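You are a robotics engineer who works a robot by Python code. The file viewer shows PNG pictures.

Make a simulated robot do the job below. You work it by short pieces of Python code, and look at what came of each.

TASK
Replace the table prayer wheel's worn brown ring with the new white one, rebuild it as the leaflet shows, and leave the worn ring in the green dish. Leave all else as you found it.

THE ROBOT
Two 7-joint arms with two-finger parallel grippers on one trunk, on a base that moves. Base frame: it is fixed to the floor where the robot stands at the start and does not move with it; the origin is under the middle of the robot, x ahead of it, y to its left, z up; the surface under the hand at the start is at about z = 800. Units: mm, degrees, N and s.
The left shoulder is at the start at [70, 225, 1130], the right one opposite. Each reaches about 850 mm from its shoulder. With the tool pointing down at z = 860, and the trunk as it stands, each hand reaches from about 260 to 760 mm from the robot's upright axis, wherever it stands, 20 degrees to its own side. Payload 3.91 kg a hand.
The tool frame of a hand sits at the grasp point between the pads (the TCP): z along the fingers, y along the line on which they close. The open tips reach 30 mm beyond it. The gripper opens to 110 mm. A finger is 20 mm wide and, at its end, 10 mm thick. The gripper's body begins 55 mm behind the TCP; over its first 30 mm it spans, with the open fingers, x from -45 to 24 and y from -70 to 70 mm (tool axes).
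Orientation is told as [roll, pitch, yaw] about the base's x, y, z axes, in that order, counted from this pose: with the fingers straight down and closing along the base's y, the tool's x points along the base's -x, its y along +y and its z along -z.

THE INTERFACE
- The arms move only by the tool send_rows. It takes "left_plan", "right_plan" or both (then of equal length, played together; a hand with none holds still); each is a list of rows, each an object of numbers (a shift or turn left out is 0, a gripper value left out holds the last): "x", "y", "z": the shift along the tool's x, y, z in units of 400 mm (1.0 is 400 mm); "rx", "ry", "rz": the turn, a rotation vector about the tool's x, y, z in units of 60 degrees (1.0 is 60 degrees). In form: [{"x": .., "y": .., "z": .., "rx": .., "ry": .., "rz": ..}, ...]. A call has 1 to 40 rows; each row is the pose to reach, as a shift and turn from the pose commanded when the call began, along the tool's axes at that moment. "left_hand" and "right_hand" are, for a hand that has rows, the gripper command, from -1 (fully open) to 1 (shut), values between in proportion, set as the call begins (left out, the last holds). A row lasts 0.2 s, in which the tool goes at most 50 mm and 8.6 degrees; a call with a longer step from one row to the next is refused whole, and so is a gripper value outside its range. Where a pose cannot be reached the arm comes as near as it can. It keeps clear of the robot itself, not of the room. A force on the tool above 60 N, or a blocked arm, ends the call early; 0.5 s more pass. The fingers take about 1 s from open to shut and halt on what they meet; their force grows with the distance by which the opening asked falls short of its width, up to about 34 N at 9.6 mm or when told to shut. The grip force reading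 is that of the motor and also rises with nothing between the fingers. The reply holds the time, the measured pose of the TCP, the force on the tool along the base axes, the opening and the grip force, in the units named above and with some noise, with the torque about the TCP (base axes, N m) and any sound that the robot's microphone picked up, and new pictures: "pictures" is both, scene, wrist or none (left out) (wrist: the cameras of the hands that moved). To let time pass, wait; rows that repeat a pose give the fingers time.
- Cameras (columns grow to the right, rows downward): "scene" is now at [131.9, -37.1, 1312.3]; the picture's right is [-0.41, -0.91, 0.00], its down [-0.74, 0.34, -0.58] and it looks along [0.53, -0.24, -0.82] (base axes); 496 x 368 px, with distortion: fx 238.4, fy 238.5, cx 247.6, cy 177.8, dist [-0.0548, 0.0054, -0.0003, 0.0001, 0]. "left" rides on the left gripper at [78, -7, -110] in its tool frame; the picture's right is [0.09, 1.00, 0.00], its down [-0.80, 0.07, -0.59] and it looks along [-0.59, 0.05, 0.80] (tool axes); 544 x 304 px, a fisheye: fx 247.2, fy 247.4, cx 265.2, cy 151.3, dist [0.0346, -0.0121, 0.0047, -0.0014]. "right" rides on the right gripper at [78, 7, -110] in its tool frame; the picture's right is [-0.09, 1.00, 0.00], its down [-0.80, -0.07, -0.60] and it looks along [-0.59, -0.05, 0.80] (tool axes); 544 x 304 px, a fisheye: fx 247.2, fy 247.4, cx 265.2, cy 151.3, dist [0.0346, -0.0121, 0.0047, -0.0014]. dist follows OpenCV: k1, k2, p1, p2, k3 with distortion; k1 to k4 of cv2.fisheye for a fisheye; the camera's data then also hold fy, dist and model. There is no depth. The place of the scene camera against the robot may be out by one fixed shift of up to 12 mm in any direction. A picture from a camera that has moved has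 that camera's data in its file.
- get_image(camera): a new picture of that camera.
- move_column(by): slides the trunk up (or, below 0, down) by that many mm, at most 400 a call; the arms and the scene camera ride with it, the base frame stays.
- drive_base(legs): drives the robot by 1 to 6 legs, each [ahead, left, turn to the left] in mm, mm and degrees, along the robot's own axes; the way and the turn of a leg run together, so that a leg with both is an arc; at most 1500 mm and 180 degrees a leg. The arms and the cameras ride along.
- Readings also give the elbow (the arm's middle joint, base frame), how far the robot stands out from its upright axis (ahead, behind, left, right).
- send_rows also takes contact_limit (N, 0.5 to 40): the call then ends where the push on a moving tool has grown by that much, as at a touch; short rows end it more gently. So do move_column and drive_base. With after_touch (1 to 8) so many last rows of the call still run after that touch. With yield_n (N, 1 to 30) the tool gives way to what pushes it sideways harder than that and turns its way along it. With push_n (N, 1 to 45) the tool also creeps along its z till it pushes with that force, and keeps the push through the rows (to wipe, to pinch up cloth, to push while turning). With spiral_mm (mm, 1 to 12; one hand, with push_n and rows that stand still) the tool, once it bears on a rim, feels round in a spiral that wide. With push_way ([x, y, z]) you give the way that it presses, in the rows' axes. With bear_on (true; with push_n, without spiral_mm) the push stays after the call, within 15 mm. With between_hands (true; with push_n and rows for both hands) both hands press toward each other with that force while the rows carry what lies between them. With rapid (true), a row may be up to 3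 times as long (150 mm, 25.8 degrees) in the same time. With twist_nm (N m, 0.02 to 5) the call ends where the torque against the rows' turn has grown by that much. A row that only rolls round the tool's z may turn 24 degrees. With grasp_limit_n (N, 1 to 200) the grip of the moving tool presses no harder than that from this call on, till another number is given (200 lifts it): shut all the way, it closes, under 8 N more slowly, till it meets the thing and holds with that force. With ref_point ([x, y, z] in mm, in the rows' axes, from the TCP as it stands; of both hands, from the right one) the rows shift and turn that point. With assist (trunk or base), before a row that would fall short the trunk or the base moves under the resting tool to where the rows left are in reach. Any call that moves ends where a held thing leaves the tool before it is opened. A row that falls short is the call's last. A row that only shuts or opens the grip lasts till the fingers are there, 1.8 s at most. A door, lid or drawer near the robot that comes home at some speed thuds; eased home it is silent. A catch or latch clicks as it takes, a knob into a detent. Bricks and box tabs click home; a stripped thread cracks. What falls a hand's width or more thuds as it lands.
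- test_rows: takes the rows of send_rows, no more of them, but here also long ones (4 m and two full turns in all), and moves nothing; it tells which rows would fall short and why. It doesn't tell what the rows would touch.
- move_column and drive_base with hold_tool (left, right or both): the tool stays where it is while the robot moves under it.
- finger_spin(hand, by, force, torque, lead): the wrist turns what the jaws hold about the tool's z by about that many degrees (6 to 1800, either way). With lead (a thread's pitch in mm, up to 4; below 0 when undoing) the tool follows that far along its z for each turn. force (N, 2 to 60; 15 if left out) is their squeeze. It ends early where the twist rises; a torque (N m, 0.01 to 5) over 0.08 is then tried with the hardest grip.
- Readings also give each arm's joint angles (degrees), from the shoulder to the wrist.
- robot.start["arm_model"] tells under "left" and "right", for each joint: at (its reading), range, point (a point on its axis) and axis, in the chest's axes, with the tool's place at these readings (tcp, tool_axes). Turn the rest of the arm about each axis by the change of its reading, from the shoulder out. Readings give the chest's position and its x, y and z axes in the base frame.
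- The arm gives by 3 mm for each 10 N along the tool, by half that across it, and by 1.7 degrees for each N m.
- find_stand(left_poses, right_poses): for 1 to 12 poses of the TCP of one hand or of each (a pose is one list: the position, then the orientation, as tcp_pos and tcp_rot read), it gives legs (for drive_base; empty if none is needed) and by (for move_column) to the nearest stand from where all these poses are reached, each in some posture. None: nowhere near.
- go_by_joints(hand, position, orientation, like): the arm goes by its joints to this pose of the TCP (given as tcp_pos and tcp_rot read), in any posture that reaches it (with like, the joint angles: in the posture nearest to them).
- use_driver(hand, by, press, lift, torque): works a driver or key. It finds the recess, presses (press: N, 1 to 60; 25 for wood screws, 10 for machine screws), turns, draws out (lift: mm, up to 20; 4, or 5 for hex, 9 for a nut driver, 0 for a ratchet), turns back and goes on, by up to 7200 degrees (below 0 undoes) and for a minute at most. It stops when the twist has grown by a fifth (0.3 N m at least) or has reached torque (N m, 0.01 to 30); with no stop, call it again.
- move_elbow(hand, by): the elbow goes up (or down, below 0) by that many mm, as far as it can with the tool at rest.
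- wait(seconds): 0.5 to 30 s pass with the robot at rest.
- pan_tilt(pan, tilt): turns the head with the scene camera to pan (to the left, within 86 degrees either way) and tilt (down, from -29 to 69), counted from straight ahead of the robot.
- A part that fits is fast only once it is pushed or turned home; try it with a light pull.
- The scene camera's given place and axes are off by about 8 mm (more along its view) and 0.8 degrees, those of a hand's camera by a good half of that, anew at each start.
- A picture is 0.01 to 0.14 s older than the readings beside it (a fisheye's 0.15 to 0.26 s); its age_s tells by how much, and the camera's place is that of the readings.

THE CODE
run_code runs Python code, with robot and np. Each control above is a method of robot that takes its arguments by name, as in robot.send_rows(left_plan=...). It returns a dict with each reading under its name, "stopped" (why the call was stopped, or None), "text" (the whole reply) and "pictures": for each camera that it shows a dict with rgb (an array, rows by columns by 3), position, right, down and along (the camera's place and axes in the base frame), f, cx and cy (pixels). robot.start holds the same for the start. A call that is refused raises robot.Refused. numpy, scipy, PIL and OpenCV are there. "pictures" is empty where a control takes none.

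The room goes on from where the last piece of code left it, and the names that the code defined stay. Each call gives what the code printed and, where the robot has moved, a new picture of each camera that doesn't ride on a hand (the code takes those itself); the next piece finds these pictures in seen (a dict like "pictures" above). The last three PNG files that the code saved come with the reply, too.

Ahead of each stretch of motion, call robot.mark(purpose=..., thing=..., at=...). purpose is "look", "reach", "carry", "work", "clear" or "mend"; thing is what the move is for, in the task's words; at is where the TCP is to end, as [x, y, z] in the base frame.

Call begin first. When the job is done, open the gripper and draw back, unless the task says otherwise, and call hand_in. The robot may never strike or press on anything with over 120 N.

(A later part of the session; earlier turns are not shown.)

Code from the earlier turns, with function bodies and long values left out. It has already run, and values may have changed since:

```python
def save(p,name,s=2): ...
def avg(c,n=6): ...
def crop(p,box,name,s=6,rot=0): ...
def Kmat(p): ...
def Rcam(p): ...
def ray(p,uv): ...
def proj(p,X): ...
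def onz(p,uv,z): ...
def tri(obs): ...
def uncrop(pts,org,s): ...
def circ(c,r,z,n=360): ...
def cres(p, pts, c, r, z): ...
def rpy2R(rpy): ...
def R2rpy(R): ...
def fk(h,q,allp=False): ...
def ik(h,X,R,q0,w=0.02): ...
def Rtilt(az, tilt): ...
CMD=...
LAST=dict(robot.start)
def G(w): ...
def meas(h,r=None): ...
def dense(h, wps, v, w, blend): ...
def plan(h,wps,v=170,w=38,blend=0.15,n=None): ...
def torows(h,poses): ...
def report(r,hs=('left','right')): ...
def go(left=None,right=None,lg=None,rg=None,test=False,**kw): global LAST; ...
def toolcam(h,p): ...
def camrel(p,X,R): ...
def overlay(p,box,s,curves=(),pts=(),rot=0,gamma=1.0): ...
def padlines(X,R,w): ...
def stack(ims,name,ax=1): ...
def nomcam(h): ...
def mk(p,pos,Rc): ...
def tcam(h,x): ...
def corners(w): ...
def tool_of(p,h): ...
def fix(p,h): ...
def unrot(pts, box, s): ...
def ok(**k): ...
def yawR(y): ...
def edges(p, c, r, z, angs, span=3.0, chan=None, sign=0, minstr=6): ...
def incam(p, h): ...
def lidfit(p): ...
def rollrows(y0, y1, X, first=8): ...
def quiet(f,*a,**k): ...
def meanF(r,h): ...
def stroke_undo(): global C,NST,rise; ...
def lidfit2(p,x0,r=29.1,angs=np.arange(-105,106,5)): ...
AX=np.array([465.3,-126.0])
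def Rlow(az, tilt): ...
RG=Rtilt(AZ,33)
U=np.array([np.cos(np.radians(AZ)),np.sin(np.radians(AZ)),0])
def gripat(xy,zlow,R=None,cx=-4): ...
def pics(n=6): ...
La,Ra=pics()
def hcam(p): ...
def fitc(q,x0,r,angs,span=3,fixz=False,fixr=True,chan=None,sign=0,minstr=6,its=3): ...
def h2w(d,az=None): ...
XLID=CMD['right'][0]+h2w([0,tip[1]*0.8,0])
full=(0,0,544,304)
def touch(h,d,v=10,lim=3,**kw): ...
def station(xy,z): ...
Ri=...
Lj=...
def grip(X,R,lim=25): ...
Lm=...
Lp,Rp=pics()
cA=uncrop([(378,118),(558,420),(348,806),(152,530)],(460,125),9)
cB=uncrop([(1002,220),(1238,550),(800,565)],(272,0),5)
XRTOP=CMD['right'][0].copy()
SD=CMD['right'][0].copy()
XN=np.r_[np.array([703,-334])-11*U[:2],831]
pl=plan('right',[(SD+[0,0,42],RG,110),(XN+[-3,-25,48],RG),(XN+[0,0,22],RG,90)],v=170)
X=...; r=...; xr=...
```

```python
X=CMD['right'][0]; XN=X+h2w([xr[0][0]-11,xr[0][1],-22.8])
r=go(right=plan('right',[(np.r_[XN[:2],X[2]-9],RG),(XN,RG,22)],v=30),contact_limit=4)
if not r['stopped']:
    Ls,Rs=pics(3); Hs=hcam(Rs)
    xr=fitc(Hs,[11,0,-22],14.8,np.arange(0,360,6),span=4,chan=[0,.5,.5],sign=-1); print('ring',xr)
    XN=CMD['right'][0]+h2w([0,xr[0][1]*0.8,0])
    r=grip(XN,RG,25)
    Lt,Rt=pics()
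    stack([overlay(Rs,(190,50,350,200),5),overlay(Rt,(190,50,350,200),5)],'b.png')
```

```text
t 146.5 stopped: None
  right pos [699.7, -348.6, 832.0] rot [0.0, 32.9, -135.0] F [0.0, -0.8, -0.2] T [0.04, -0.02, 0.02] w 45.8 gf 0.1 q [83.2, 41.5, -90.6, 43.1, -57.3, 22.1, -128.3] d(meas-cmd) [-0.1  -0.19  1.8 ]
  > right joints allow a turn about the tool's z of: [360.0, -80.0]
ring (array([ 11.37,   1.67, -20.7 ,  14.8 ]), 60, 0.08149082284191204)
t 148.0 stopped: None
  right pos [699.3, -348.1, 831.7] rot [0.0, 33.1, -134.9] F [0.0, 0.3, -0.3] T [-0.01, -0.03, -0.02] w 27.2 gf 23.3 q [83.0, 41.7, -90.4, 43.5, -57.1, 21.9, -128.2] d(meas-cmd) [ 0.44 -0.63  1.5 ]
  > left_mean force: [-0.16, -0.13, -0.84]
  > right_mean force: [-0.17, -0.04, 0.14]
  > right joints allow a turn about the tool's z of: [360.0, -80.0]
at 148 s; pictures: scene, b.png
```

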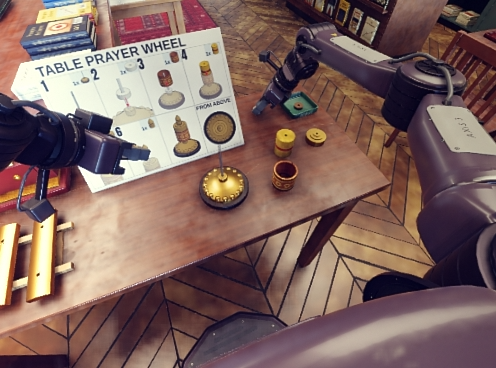

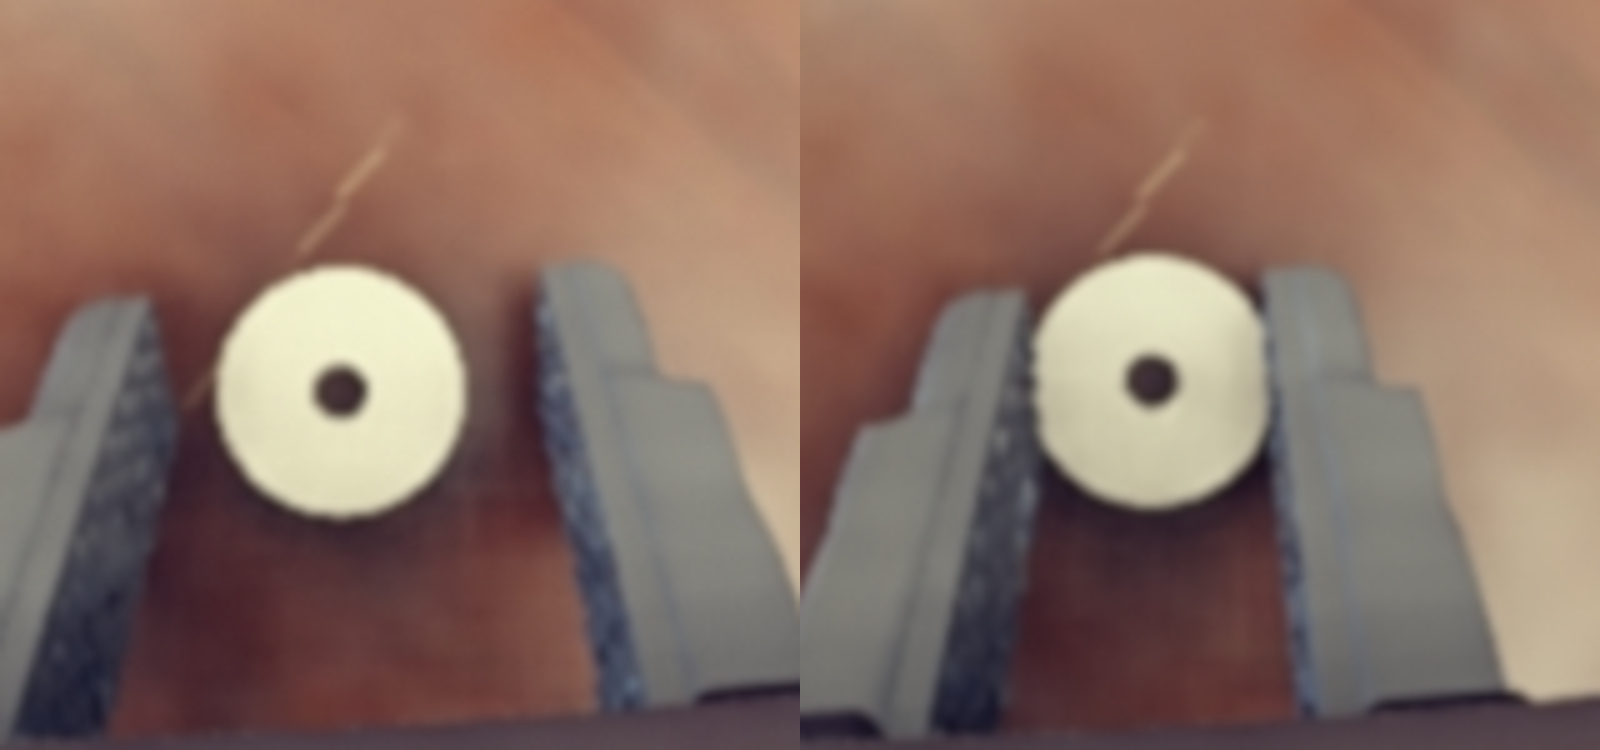

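```python
for q in ([-23.5,130.5,34.6,131.1,-35.9,13,-55.6],[-35,132.7,28.9,130.9,-27.1,1.1,-61.2],[13.5,100.4,-30.6,129.4,-37.9,3.1,-100],[54.2,59.4,-51.8,126.1,-72,-18.3,-81.3],[95.4,61.8,-74.5,127.4,-73.8,1.7,-66.6],LAST['right_joint angles']):
    print(q,fk('right',q,True)[2][3])
print(LAST['right_elbow'])
Ht=hcam(Rt)
RINGH=fitc(Ht,[12.5,0,-21],14.8,np.r_[np.arange(-55,56,5),np.arange(125,236,5)],span=3,chan=[0,.5,.5],sign=-1); print(RINGH)
print('hole',fitc(Ht,RINGH[0][:3],3.2,np.arange(0,360,10),span=2.5,fixz=True,fixr=False,chan=[0,.5,.5],sign=1))
Hp=hcam(Rp)
print('worn',fitc(Hp,[10,0,-24],14.5,np.r_[np.arange(-55,56,5),np.arange(125,236,5)],span=3))
```

```text
[-23.5, 130.5, 34.6, 131.1, -35.9, 13, -55.6] [ 164.64 -445.81 1310.22]
[-35, 132.7, 28.9, 130.9, -27.1, 1.1, -61.2] [ 203.52 -438.98 1292.62]
[13.5, 100.4, -30.6, 129.4, -37.9, 3.1, -100] [  74.83 -521.96 1177.16]
[54.2, 59.4, -51.8, 126.1, -72, -18.3, -81.3] [ 210.43 -475.3  1043.02]
[95.4, 61.8, -74.5, 127.4, -73.8, 1.7, -66.6] [ 225.89 -480.36 1150.46]
[83.0, 41.7, -90.4, 43.5, -57.1, 21.9, -128.2] [ 303.85 -409.73 1101.15]
[306.7, -408.3, 1099.4]
(array([ 12.44,   0.13, -19.61,  14.8 ]), 46, 0.09528151897425216)
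hole (array([ 12.51,   0.08, -19.61,   2.96]), 36, 0.04992244645668098)
worn (array([ 10.43,   0.39, -23.14,  14.5 ]), 46, 0.09390824541988063)
at 148 s; pictures: none, as the robot has not moved
```

```python
XH=np.r_[(XLID+h2w([0.9,0,0]))[:2],997.0]
robot.mark(purpose='carry',thing="new white ring",at=list(np.r_[XH[:2],890]))
pl=plan('right',[(XN+[0,0,35],RG,100),(np.array([600,-325,945.]),RG),(np.array([490,-195,1015.]),RG),(XH+[0,0,16],RG,120),(XH,RG,40)],v=200)
if ok(right=pl):
    r=go(right=pl); print(r['right_elbow'])
    Lu,Ru=pics()
    X,R=meas('right'); Hu=hcam(Ru)
    print('ring',fitc(Hu,[12.5,0,-20],14.8,np.r_[np.arange(-55,56,5),np.arange(125,236,5)],span=3,chan=[0,0,1],sign=-1))
    def basefit(H,z,angs=np.arange(0,360,4)): return fitc(H,[12,0,812.5-z],62.3,angs,span=4,fixz=True,fixr=False)
    A=np.r_[np.arange(-45,50,4),np.arange(150,212,4)]
    print('base',basefit(Hu,X[2],A),'ref',basefit(Hp,996.1,A))
    stack([overlay(Lu,(150,80,210,150),12,rot=180),overlay(Hu,(220,85,310,175),9,[circ((12.5,0.1),3,957-X[2])])],'a.png')
```

```text
17 rows: every row is in reach
t 151.6 stopped: None
  right pos [454.6, -134.6, 999.7] rot [-0.1, 33.1, -135.0] F [-0.6, -0.6, 0.3] T [-0.02, 0.0, 0.02] w 27.1 gf 20.3 q [97.2, 62.7, -76.0, 128.1, -73.1, 2.6, -66.2] d(meas-cmd) [-2.13  1.51  2.7 ]
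  > right joints allow a turn about the tool's z of: [240.0, -100.0]
[223.4, -482.0, 1150.9]
ring (array([ 12.62,   0.14, -20.82,  14.8 ]), 41, 0.09610602862475881)
base (array([  12.18,   -2.52, -187.2 ,   62.21]), 37, 0.11288656425649242) ref (array([   8.24,    0.1 , -183.6 ,   62.47]), 39, 0.19663313929098344)
at 152 s; pictures: scene, a.png
```

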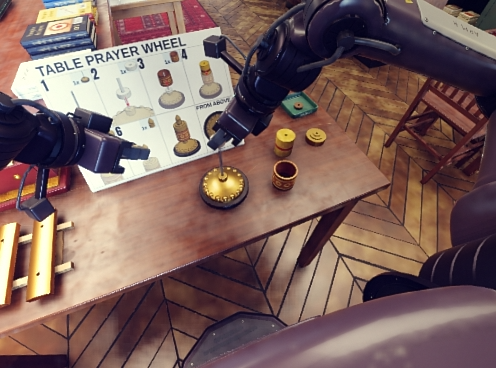

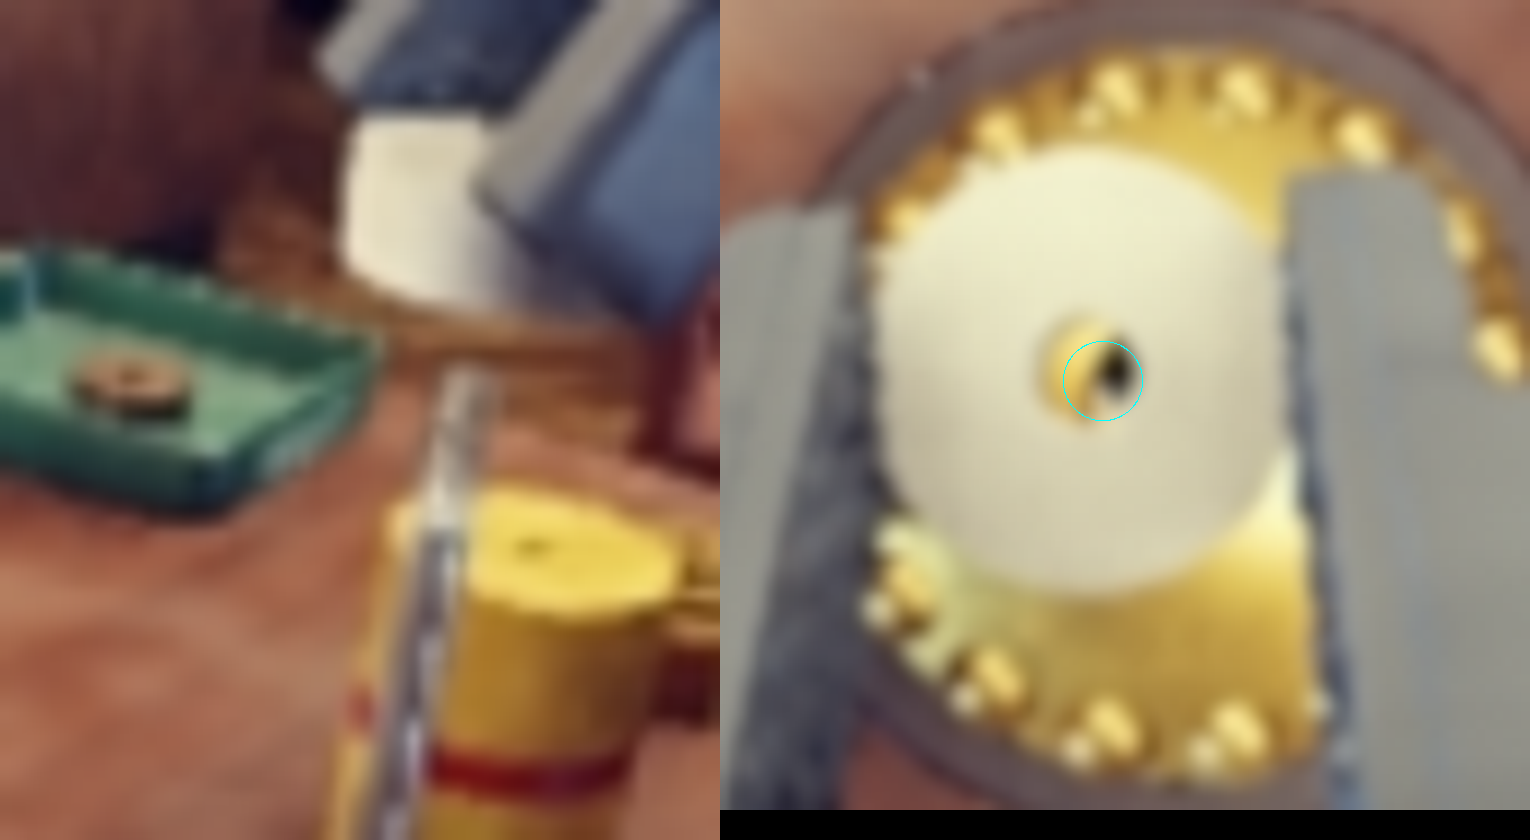

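```python
X=CMD['right'][0]
r=go(right=plan('right',[(X+h2w([0.8,-1.8,-5.5]),RG)],v=15))
Lu,Ru=pics(8)
X,R=meas('right'); Hu=hcam(Ru)
print('base',basefit(Hu,X[2],A))
stack([overlay(Lu,(150,80,210,150),12,rot=180),overlay(Hu,(245,115,280,145),24,[circ((12.55,0.1),2,957-X[2])])],'a.png')
```

```text
t 152.9 stopped: None
  right pos [456.6, -135.3, 994.2] rot [-0.1, 33.1, -135.1] F [-0.7, -0.5, 0.7] T [0.01, 0.02, -0.02] w 27.1 gf 21.1 q [96.3, 62.8, -76.5, 127.8, -72.4, 1.7, -67.0] d(meas-cmd) [-1.97  1.52  2.7 ]
  > right joints allow a turn about the tool's z of: [240.0, -100.0]
base (array([  10.86,    0.71, -181.7 ,   62.57]), 38, 0.11072346897123003)
at 153 s; pictures: scene, a.png
```

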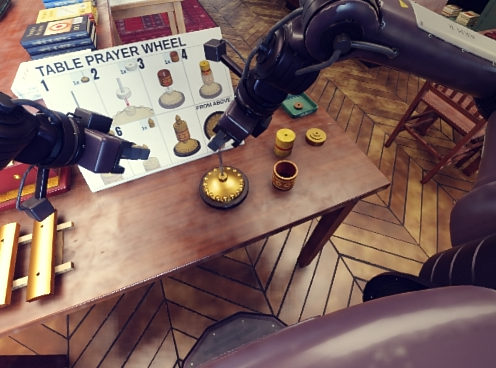

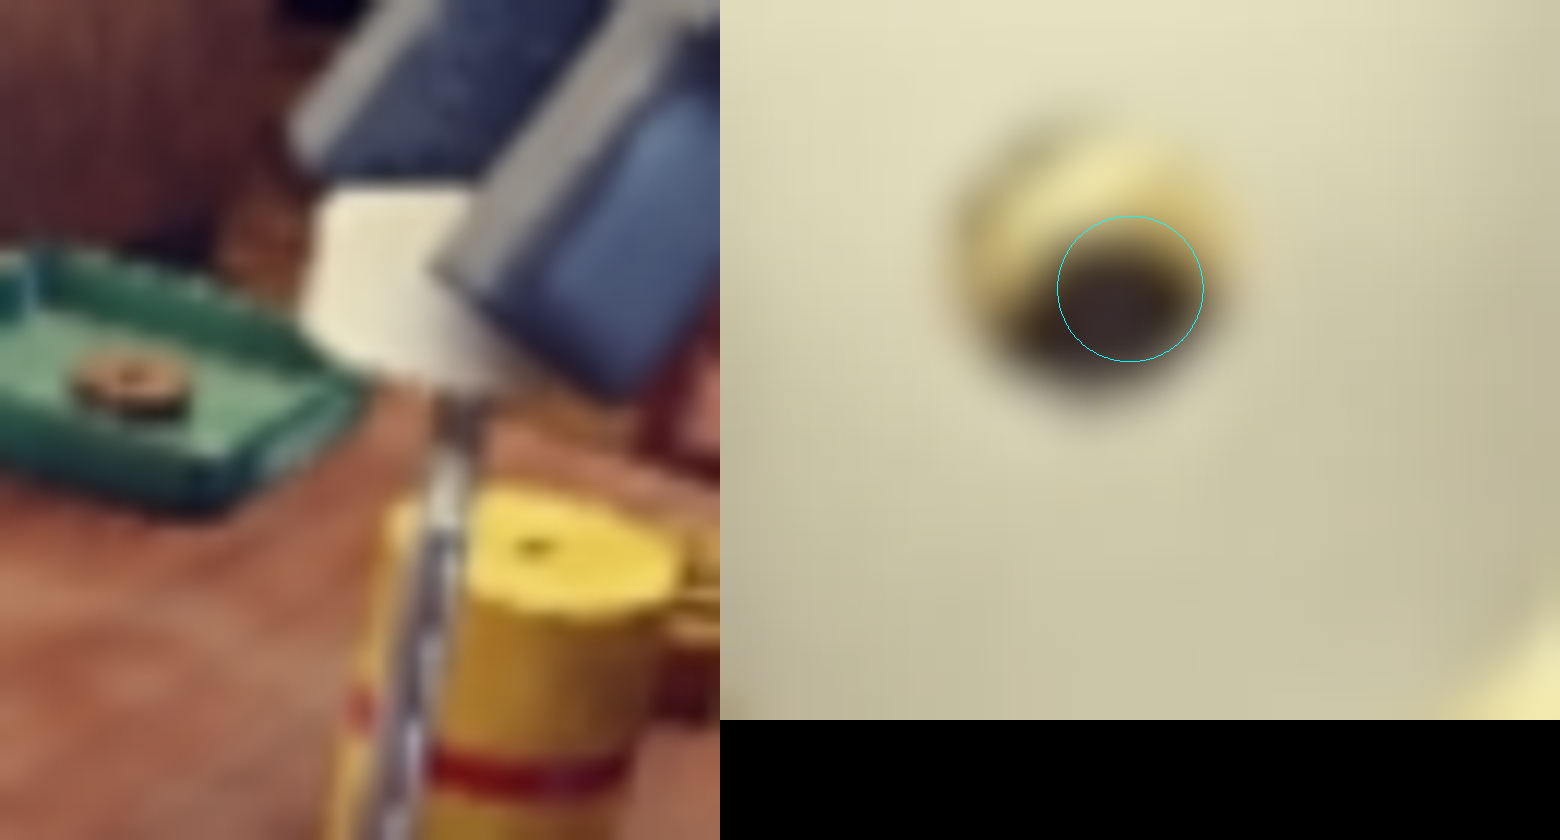

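```python
def thread(corr,first,depth,v=8,lim=3.5):
    X0=CMD['right'][0].copy(); c=h2w([corr[0],corr[1],0]); st=v*0.2
    n=int(np.ceil(depth/st)); zs=depth*np.arange(1,n+1)/n
    poses=[(X0+c*min(1,z/first)-[0,0,z],RG) for z in zs]
    r=go(right=poses,contact_limit=lim)
    if r['stopped']:
        z=meas('right',r)[0][2]-OFFZ-0.25*r['right_contact_force'][2]
        CMD['right']=(np.r_[(X0+c*min(1,max(0,X0[2]-z)/first))[:2],z],RG)
    return r
OFFZ=2.5
r=thread((-0.6,0.4),3,20)
Lv,Rv=pics(4)
X,R=meas('right'); Hv=hcam(Rv)
print('base',basefit(Hv,X[2],A))
stack([overlay(Lv,(150,70,210,140),12,rot=180),overlay(Hv,(230,100,295,160),12,[circ((12.55,0.1),2,957-X[2])])],'a.png')
```

```text
t 154.4 stopped: stopped in row 5 (right hand): the force on the tool changed by as much as was asked; the commanded pose now lies on the row's line, as far along as the tool got
  right pos [458.2, -135.6, 990.3] rot [-0.1, 33.1, -135.1] F [-0.5, -0.4, -0.2] T [-0.02, 0.01, 0.0] w 27.1 gf 20.3 q [95.8, 63.1, -76.6, 128.0, -72.1, 1.3, -67.3] d(meas-cmd) [0. 0. 0.]
  > right joints allow a turn about the tool's z of: [240.0, -100.0]
  > stopped in row 5 (right hand): the force on the tool changed by as much as was asked; the commanded pose now lies on the row's line, as far along as the tool got
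base (array([  11.36,    0.68, -177.8 ,   62.53]), 38, 0.1105458422402266)
at 154 s; pictures: scene, a.png
```

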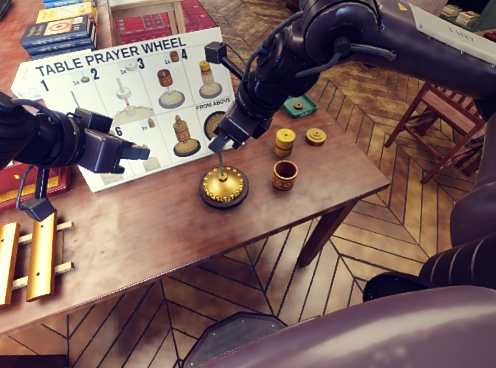

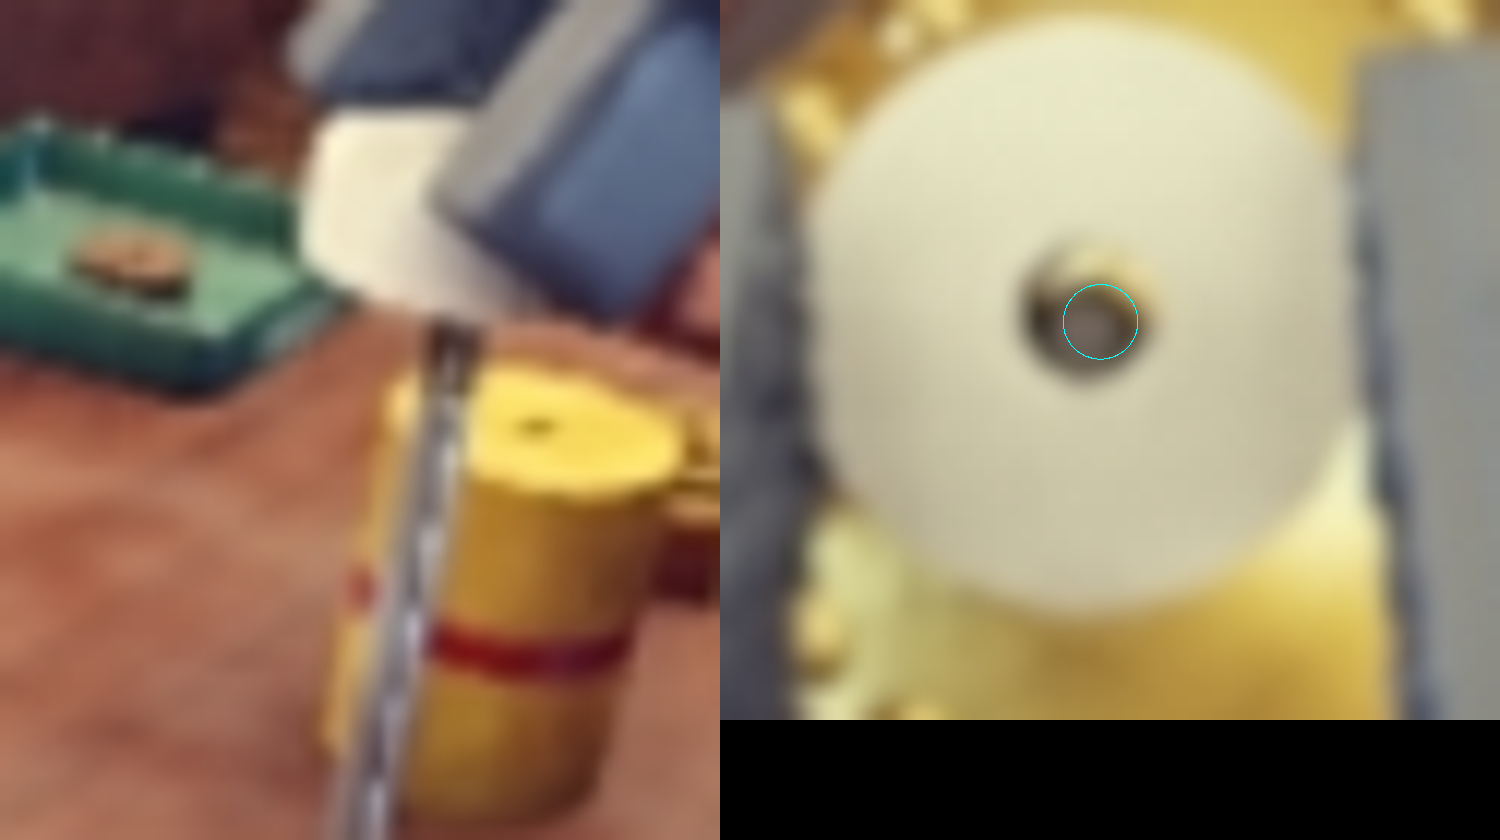

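```python
X0=CMD['right'][0].copy()
r=go(right=[(X0+h2w([-0.15,0.6,0.0]),RG)])
r=thread((0,0),1,14,v=6,lim=4)
Lv,Rv=pics(4)
X,R=meas('right'); Hv=hcam(Rv)
print('base',basefit(Hv,X[2],A))
stack([overlay(Lv,(150,70,210,140),12,rot=180),overlay(Hv,(230,100,295,160),12,[circ((12.55,0.1),2,957-X[2])])],'a.png')
```

```text
t 154.9 stopped: None
  right pos [454.7, -136.0, 991.4] rot [-0.1, 33.2, -135.0] F [0.5, -1.6, 0.7] T [0.01, 0.04, 0.0] w 27.1 gf 20.7 q [95.8, 63.3, -76.5, 128.3, -72.0, 1.4, -67.2] d(meas-cmd) [-2.64  0.64  3.55]
  > right joints allow a turn about the tool's z of: [240.0, -100.0]
t 158.3 stopped: stopped in row 12 (right hand): the force on the tool changed by as much as was asked; the commanded pose now lies on the row's line, as far along as the tool got
  right pos [456.4, -134.9, 977.1] rot [-0.2, 33.0, -135.0] F [0.7, 0.8, 0.1] T [0.04, -0.02, -0.03] w 27.1 gf 20.8 q [94.0, 63.5, -77.3, 128.4, -70.7, -0.5, -68.0] d(meas-cmd) [0. 0. 0.]
  > right joints allow a turn about the tool's z of: [240.0, -100.0]
  > stopped in row 12 (right hand): the force on the tool changed by as much as was asked; the commanded pose now lies on the row's line, as far along as the tool got
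base (array([  11.05,    0.4 , -164.6 ,   62.31]), 38, 0.20400937308586223)
at 158 s; pictures: scene, a.png
```

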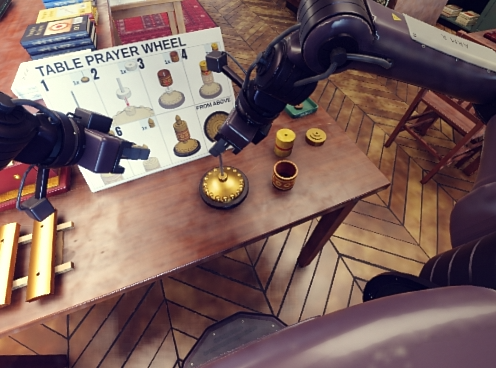

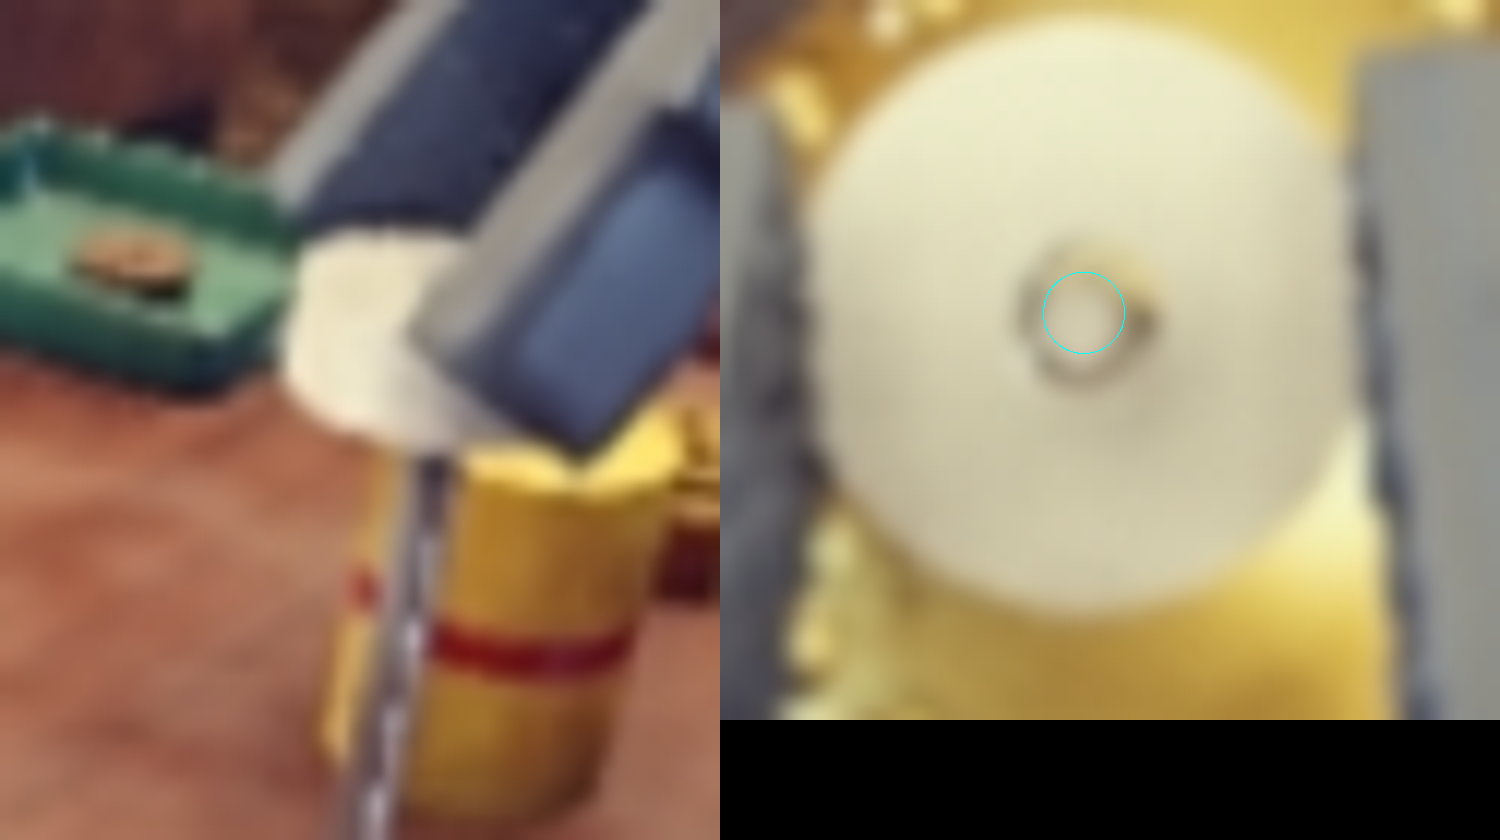

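```python
r=thread((-0.45,0.15),1.5,20,v=8,lim=7)
Lv,Rv=pics(4)
X,R=meas('right'); Hv=hcam(Rv)
print('base',basefit(Hv,X[2],A))
stack([overlay(Lv,(150,60,210,130),12,rot=180),overlay(Hv,(230,100,295,160),12,[circ((12.55,0.1),2,957-X[2])])],'a.png')
```

```text
t 159.6 stopped: stopped in row 4 (right hand): the force on the tool changed by as much as was asked; the commanded pose now lies on the row's line, as far along as the tool got
  right pos [456.3, -135.3, 976.9] rot [0.0, 33.6, -134.8] F [1.8, 0.7, 3.0] T [0.03, -0.06, -0.01] w 27.1 gf 20.4 q [93.6, 64.1, -77.1, 128.8, -70.0, -0.8, -68.5] d(meas-cmd) [0. 0. 0.]
  > right joints allow a turn about the tool's z of: [240.0, -100.0]
  > stopped in row 4 (right hand): the force on the tool changed by as much as was asked; the commanded pose now lies on the row's line, as far along as the tool got
base (array([   9.96,    0.13, -164.4 ,   62.3 ]), 38, 0.10903141641470211)
at 160 s; pictures: scene, a.png
```

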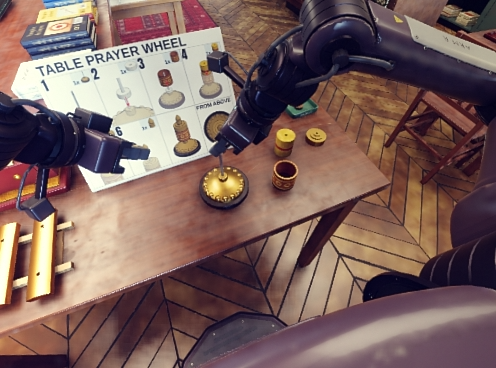

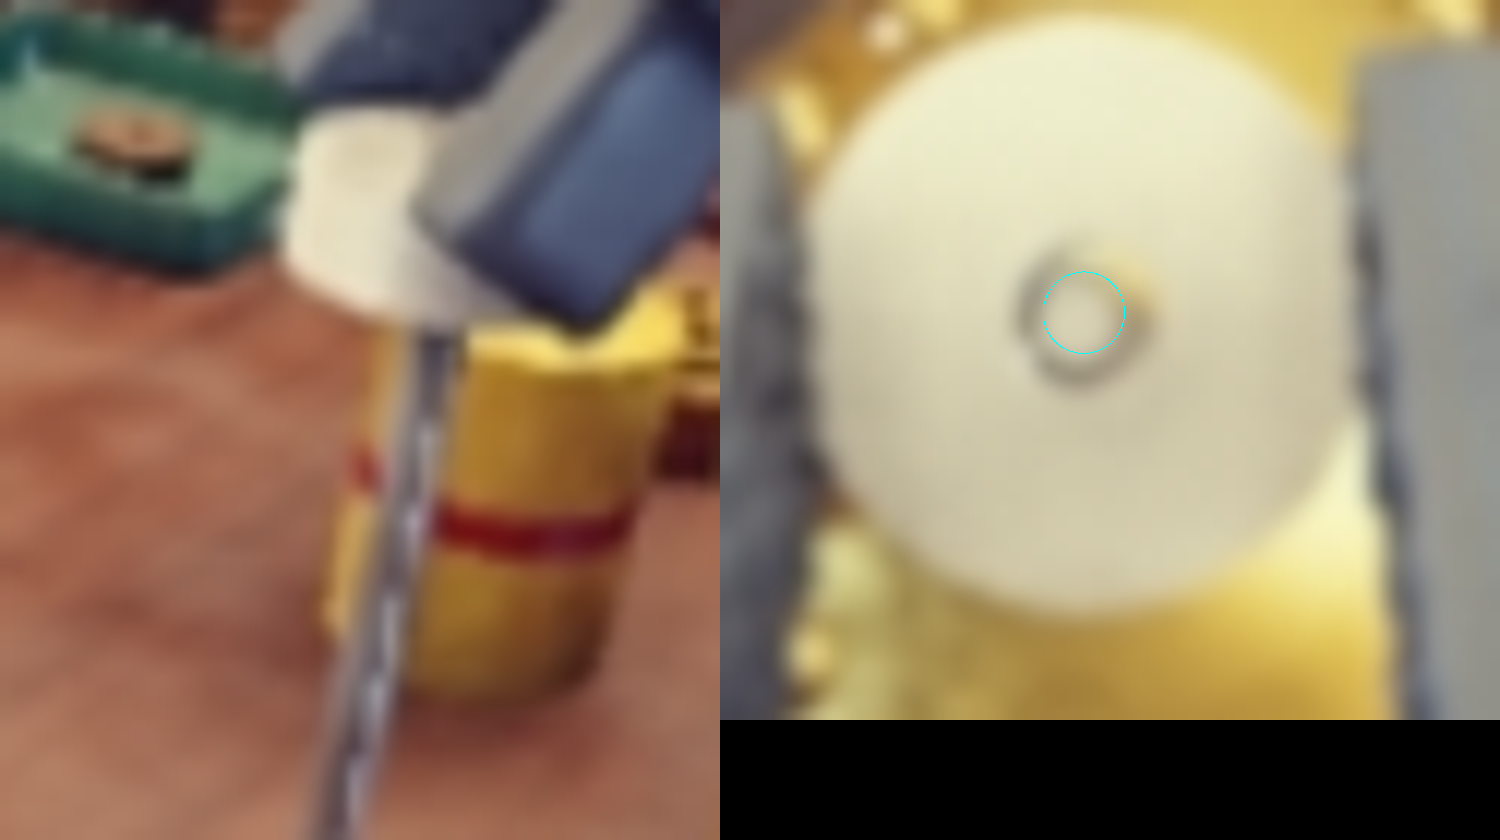

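```python
Lw,Rw=pics(16)
def vline(xy,z0,z1): return np.stack([np.full(20,xy[0]),np.full(20,xy[1]),np.linspace(z0,z1,20)],1)
def sil(p,xy,r,z0,z1):
    d=np.array(xy)-p['position'][:2]; d/=np.linalg.norm(d); n=np.array([-d[1],d[0]])
    return [vline(xy+r*n,z0,z1),vline(xy-r*n,z0,z1)]
c=AX+[1.0,0.3]
a=overlay(Lw,(160,85,205,130),18,[circ(c,14.5,957.5),circ(c,14.5,945.5)]+sil(Lw,c,14.5,945.5,957.5)+sil(Lw,c,3,900,945),rot=180)
b=overlay(Lm,(160,85,205,130),18,[circ(c,3,959)]+sil(Lm,c,3,900,959),rot=180)
stack([a,b],'a.png')
stack([overlay(Lw,(160,85,205,130),18,rot=180,gamma=1.4),overlay(Lj,(160,85,205,130),18,rot=180)],'b.png')
```

```text
at 160 s; pictures: a.png, b.png
```

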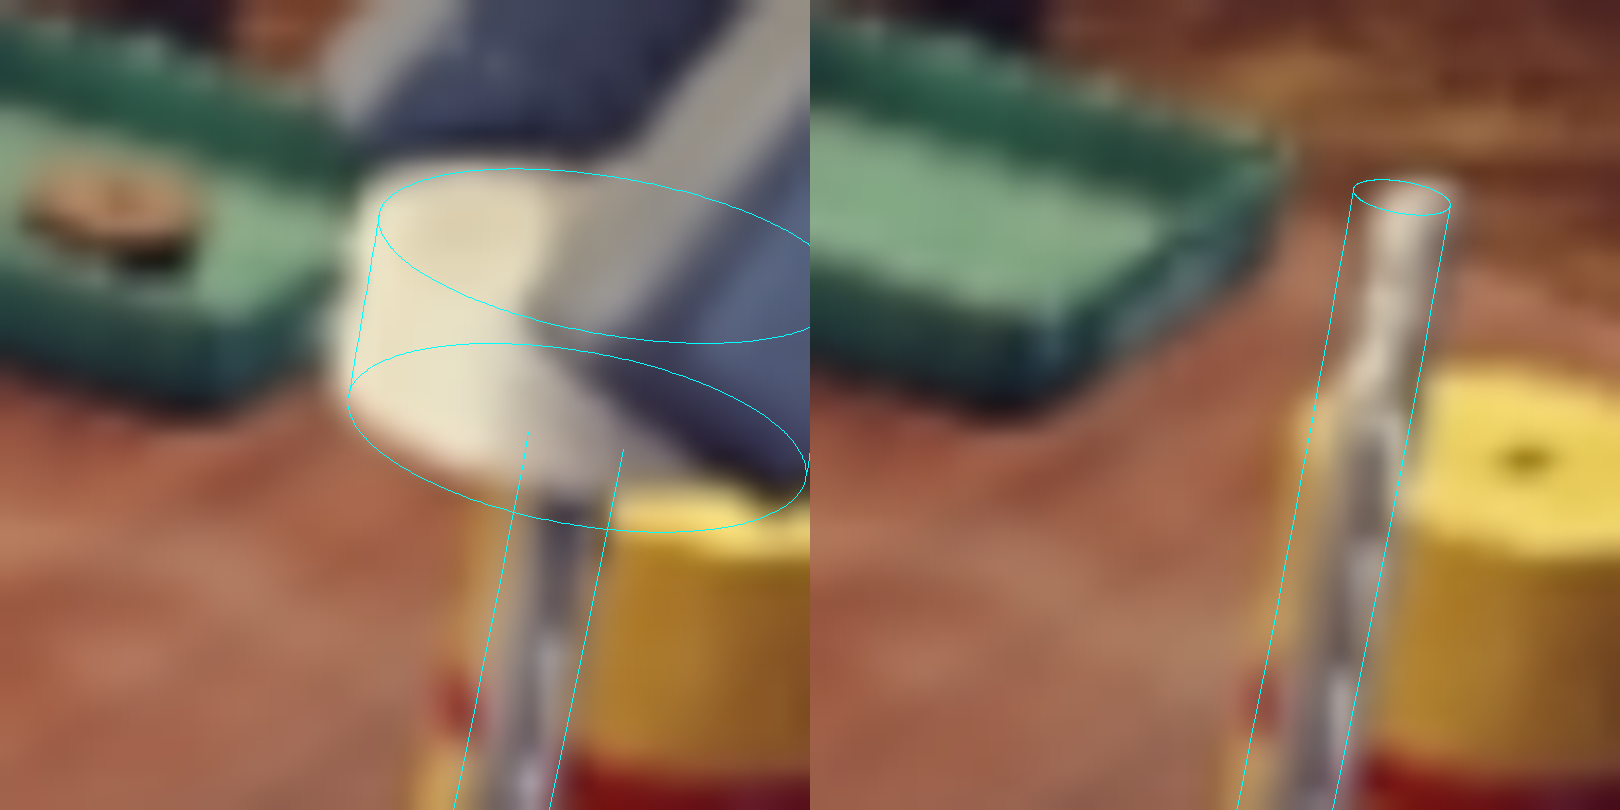

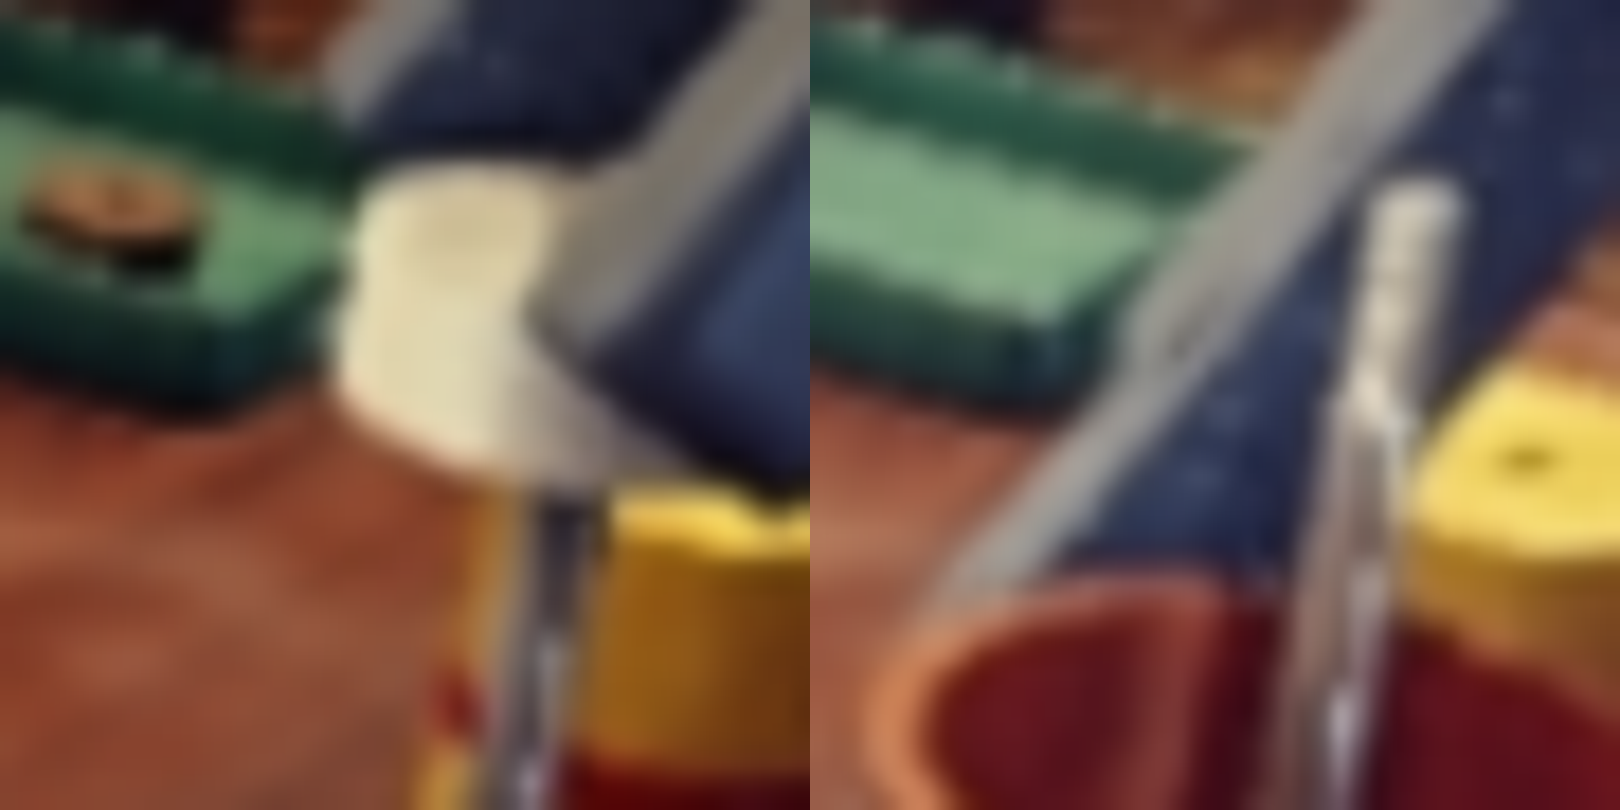

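```python
X0=CMD['right'][0].copy()
r=go(right=[(X0+h2w([-0.2,0.2,1.0]),RG),(X0+h2w([-0.2,0.2,1.8]),RG)])
Lx,Rx=pics(12)
X,R=meas('right'); Hx=hcam(Rx)
print('base',basefit(Hx,X[2],A))
def zoomhole(H,box=(248,114,274,138),s=28,lo=0.35,hi=0.95,cs=()):
    q=dict(H); a=H['rgb']/255.; q['rgb']=(np.clip((a-lo)/(hi-lo),0,1)*255).astype(np.uint8); return overlay(q,box,s,cs)
cs=[circ((12.55,0.1),3.4,-20)]
stack([zoomhole(hcam(Rw),cs=cs),zoomhole(Hx,cs=cs)],'a.png')
```

```text
t 160.2 stopped: None
  right pos [454.6, -135.6, 978.0] rot [0.2, 33.0, -134.9] F [2.9, 0.3, -1.7] T [0.01, -0.02, -0.04] w 27.1 gf 20.6 q [94.0, 63.7, -77.0, 128.9, -70.9, -0.6, -67.8] d(meas-cmd) [-2.19  1.17  2.55]
  > right joints allow a turn about the tool's z of: [240.0, -100.0]
base (array([  12.58,    0.65, -165.5 ,   62.7 ]), 37, 0.12436299510269841)
at 160 s; pictures: scene, a.png
```

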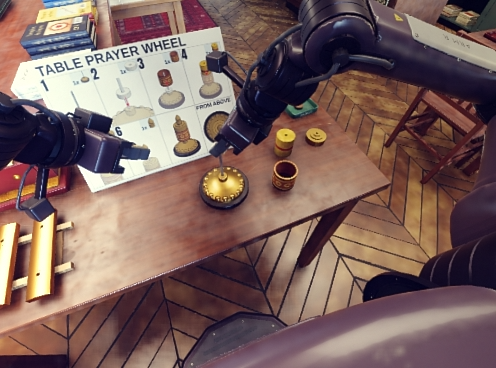

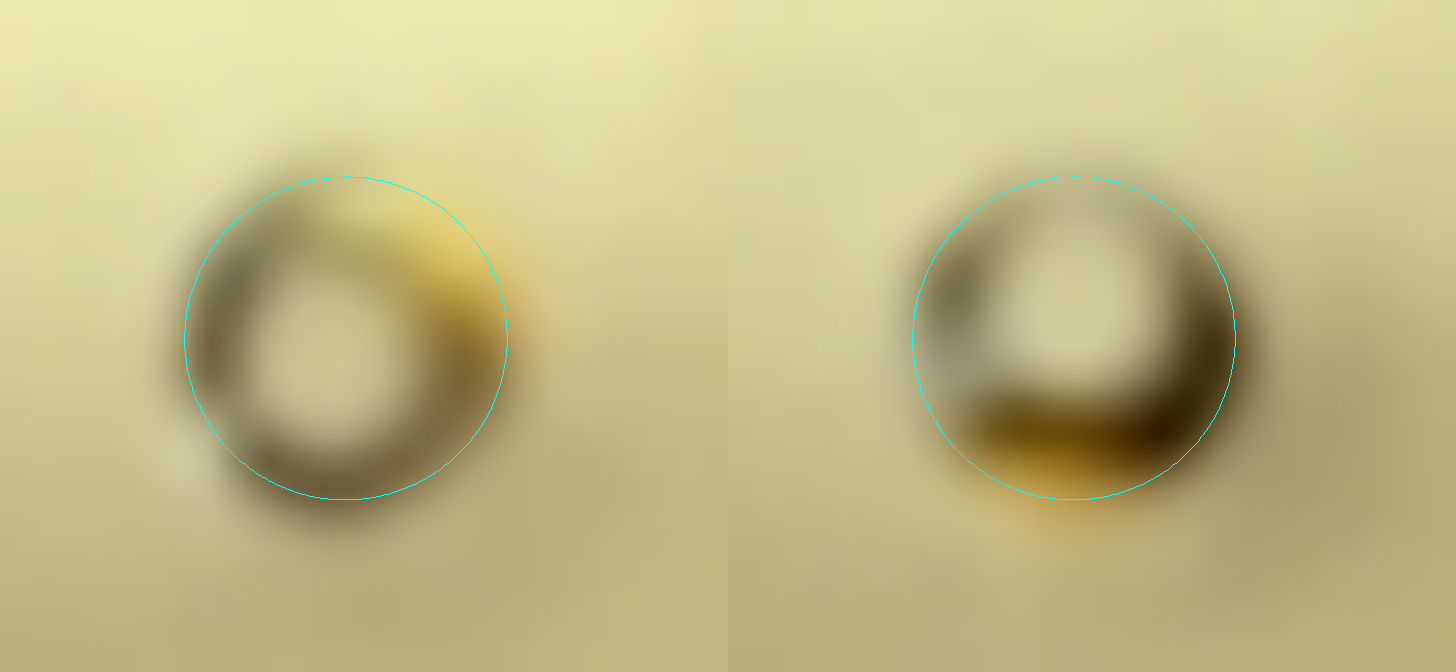

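```python
r=thread((0.1,0.0),1.5,16,v=6,lim=6)
Lx,Rx=pics(8)
X,R=meas('right'); Hx=hcam(Rx)
print('base',basefit(Hx,X[2],A))
stack([overlay(Lx,(150,60,210,130),10,rot=180),zoomhole(Hx,cs=cs)],'a.png')
```

```text
t 161.8 stopped: stopped in row 5 (right hand): the force on the tool changed by as much as was asked; the commanded pose now lies on the row's line, as far along as the tool got
  right pos [454.8, -134.3, 978.0] rot [0.2, 33.1, -134.8] F [-0.1, -0.5, 0.2] T [0.0, 0.01, 0.04] w 27.1 gf 20.1 q [93.8, 63.6, -77.0, 128.7, -70.8, -0.7, -68.0] d(meas-cmd) [0. 0. 0.]
  > right joints allow a turn about the tool's z of: [240.0, -100.0]
  > stopped in row 5 (right hand): the force on the tool changed by as much as was asked; the commanded pose now lies on the row's line, as far along as the tool got
base (array([  11.66,    0.18, -165.5 ,   62.72]), 38, 0.18785175658976278)
at 162 s; pictures: scene, a.png
```

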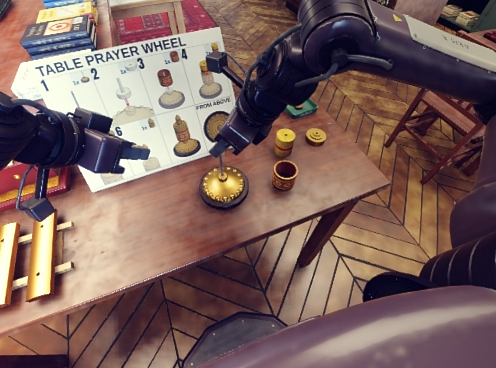

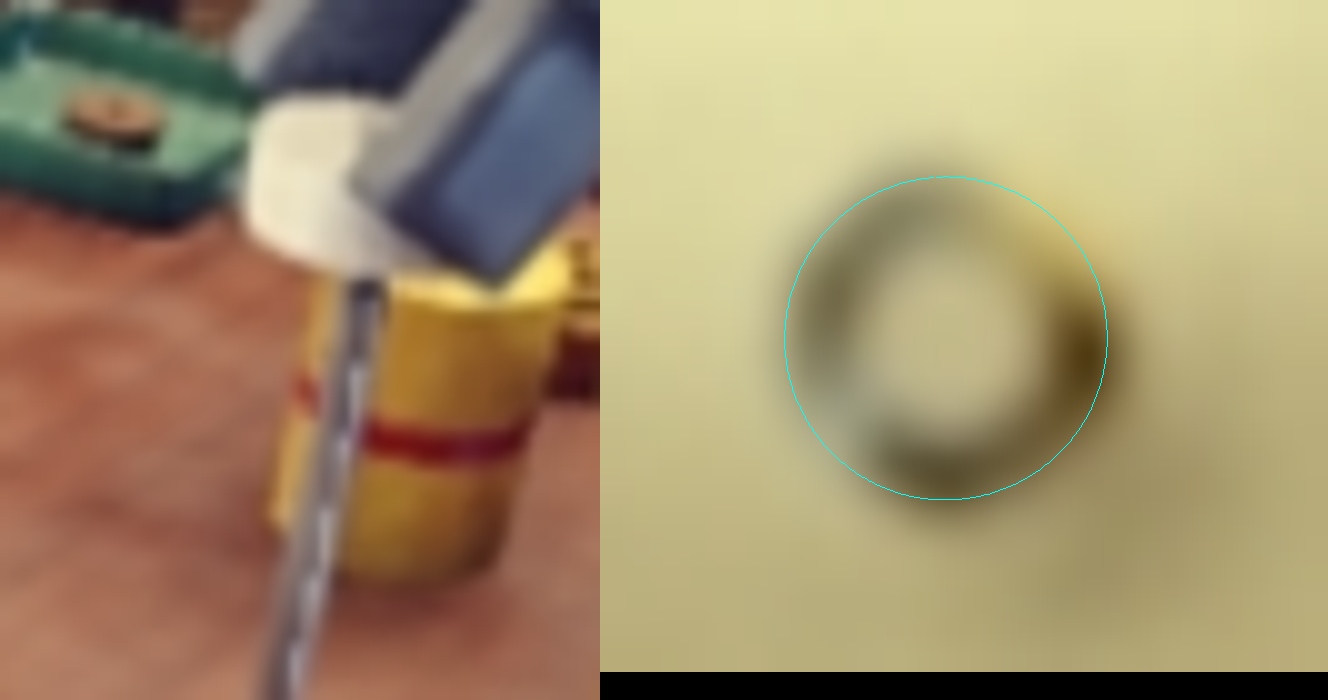

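```python
DOWN=[float(v) for v in RG.T@np.array([0,0,-1.])]
robot.mark(purpose='work',thing="new white ring",at=list(np.r_[XH[:2],890]))
def feel(n=6,sp=1.5):
    global LAST
    r=robot.send_rows(right_plan=[dict(x=0,y=0,z=0)]*2,push_n=n,spiral_mm=sp,push_way=DOWN); LAST=r
    m=meas('right',r)[0]; CMD['right']=(m-np.array([-1.8,1.0,OFFZ])-0.25*np.array(r['right_contact_force']),RG); report(r,('right',)); return r
print(CMD['right'][0])
r=feel()
Lx,Rx=pics(6)
X,R=meas('right'); Hx=hcam(Rx)
stack([overlay(Lx,(130,10,260,160),5,rot=180),overlay(Hx,(200,70,330,190),6)],'a.png')
```

```text
[ 456.79 -136.77  975.45]
t 177.1 stopped: None
  right pos [455.5, -136.0, 896.9] rot [0.1, 33.0, -135.7] F [-0.9, 0.4, -0.5] T [-0.01, -0.01, 0.0] w 27.1 gf 20.4 q [81.7, 65.0, -81.5, 128.0, -61.0, -12.0, -75.6] d(meas-cmd) [-2.03  1.1   2.38]
  > left_mean force: [-0.03, 0.01, -0.7]
  > right_mean force: [0.1, -0.35, 3.04]
  > right joints allow a turn about the tool's z of: [250.0, -100.0]
  > the right tool went since the first touch: [1.1, -0.9, -80.4]
at 177 s; pictures: scene, a.png
```

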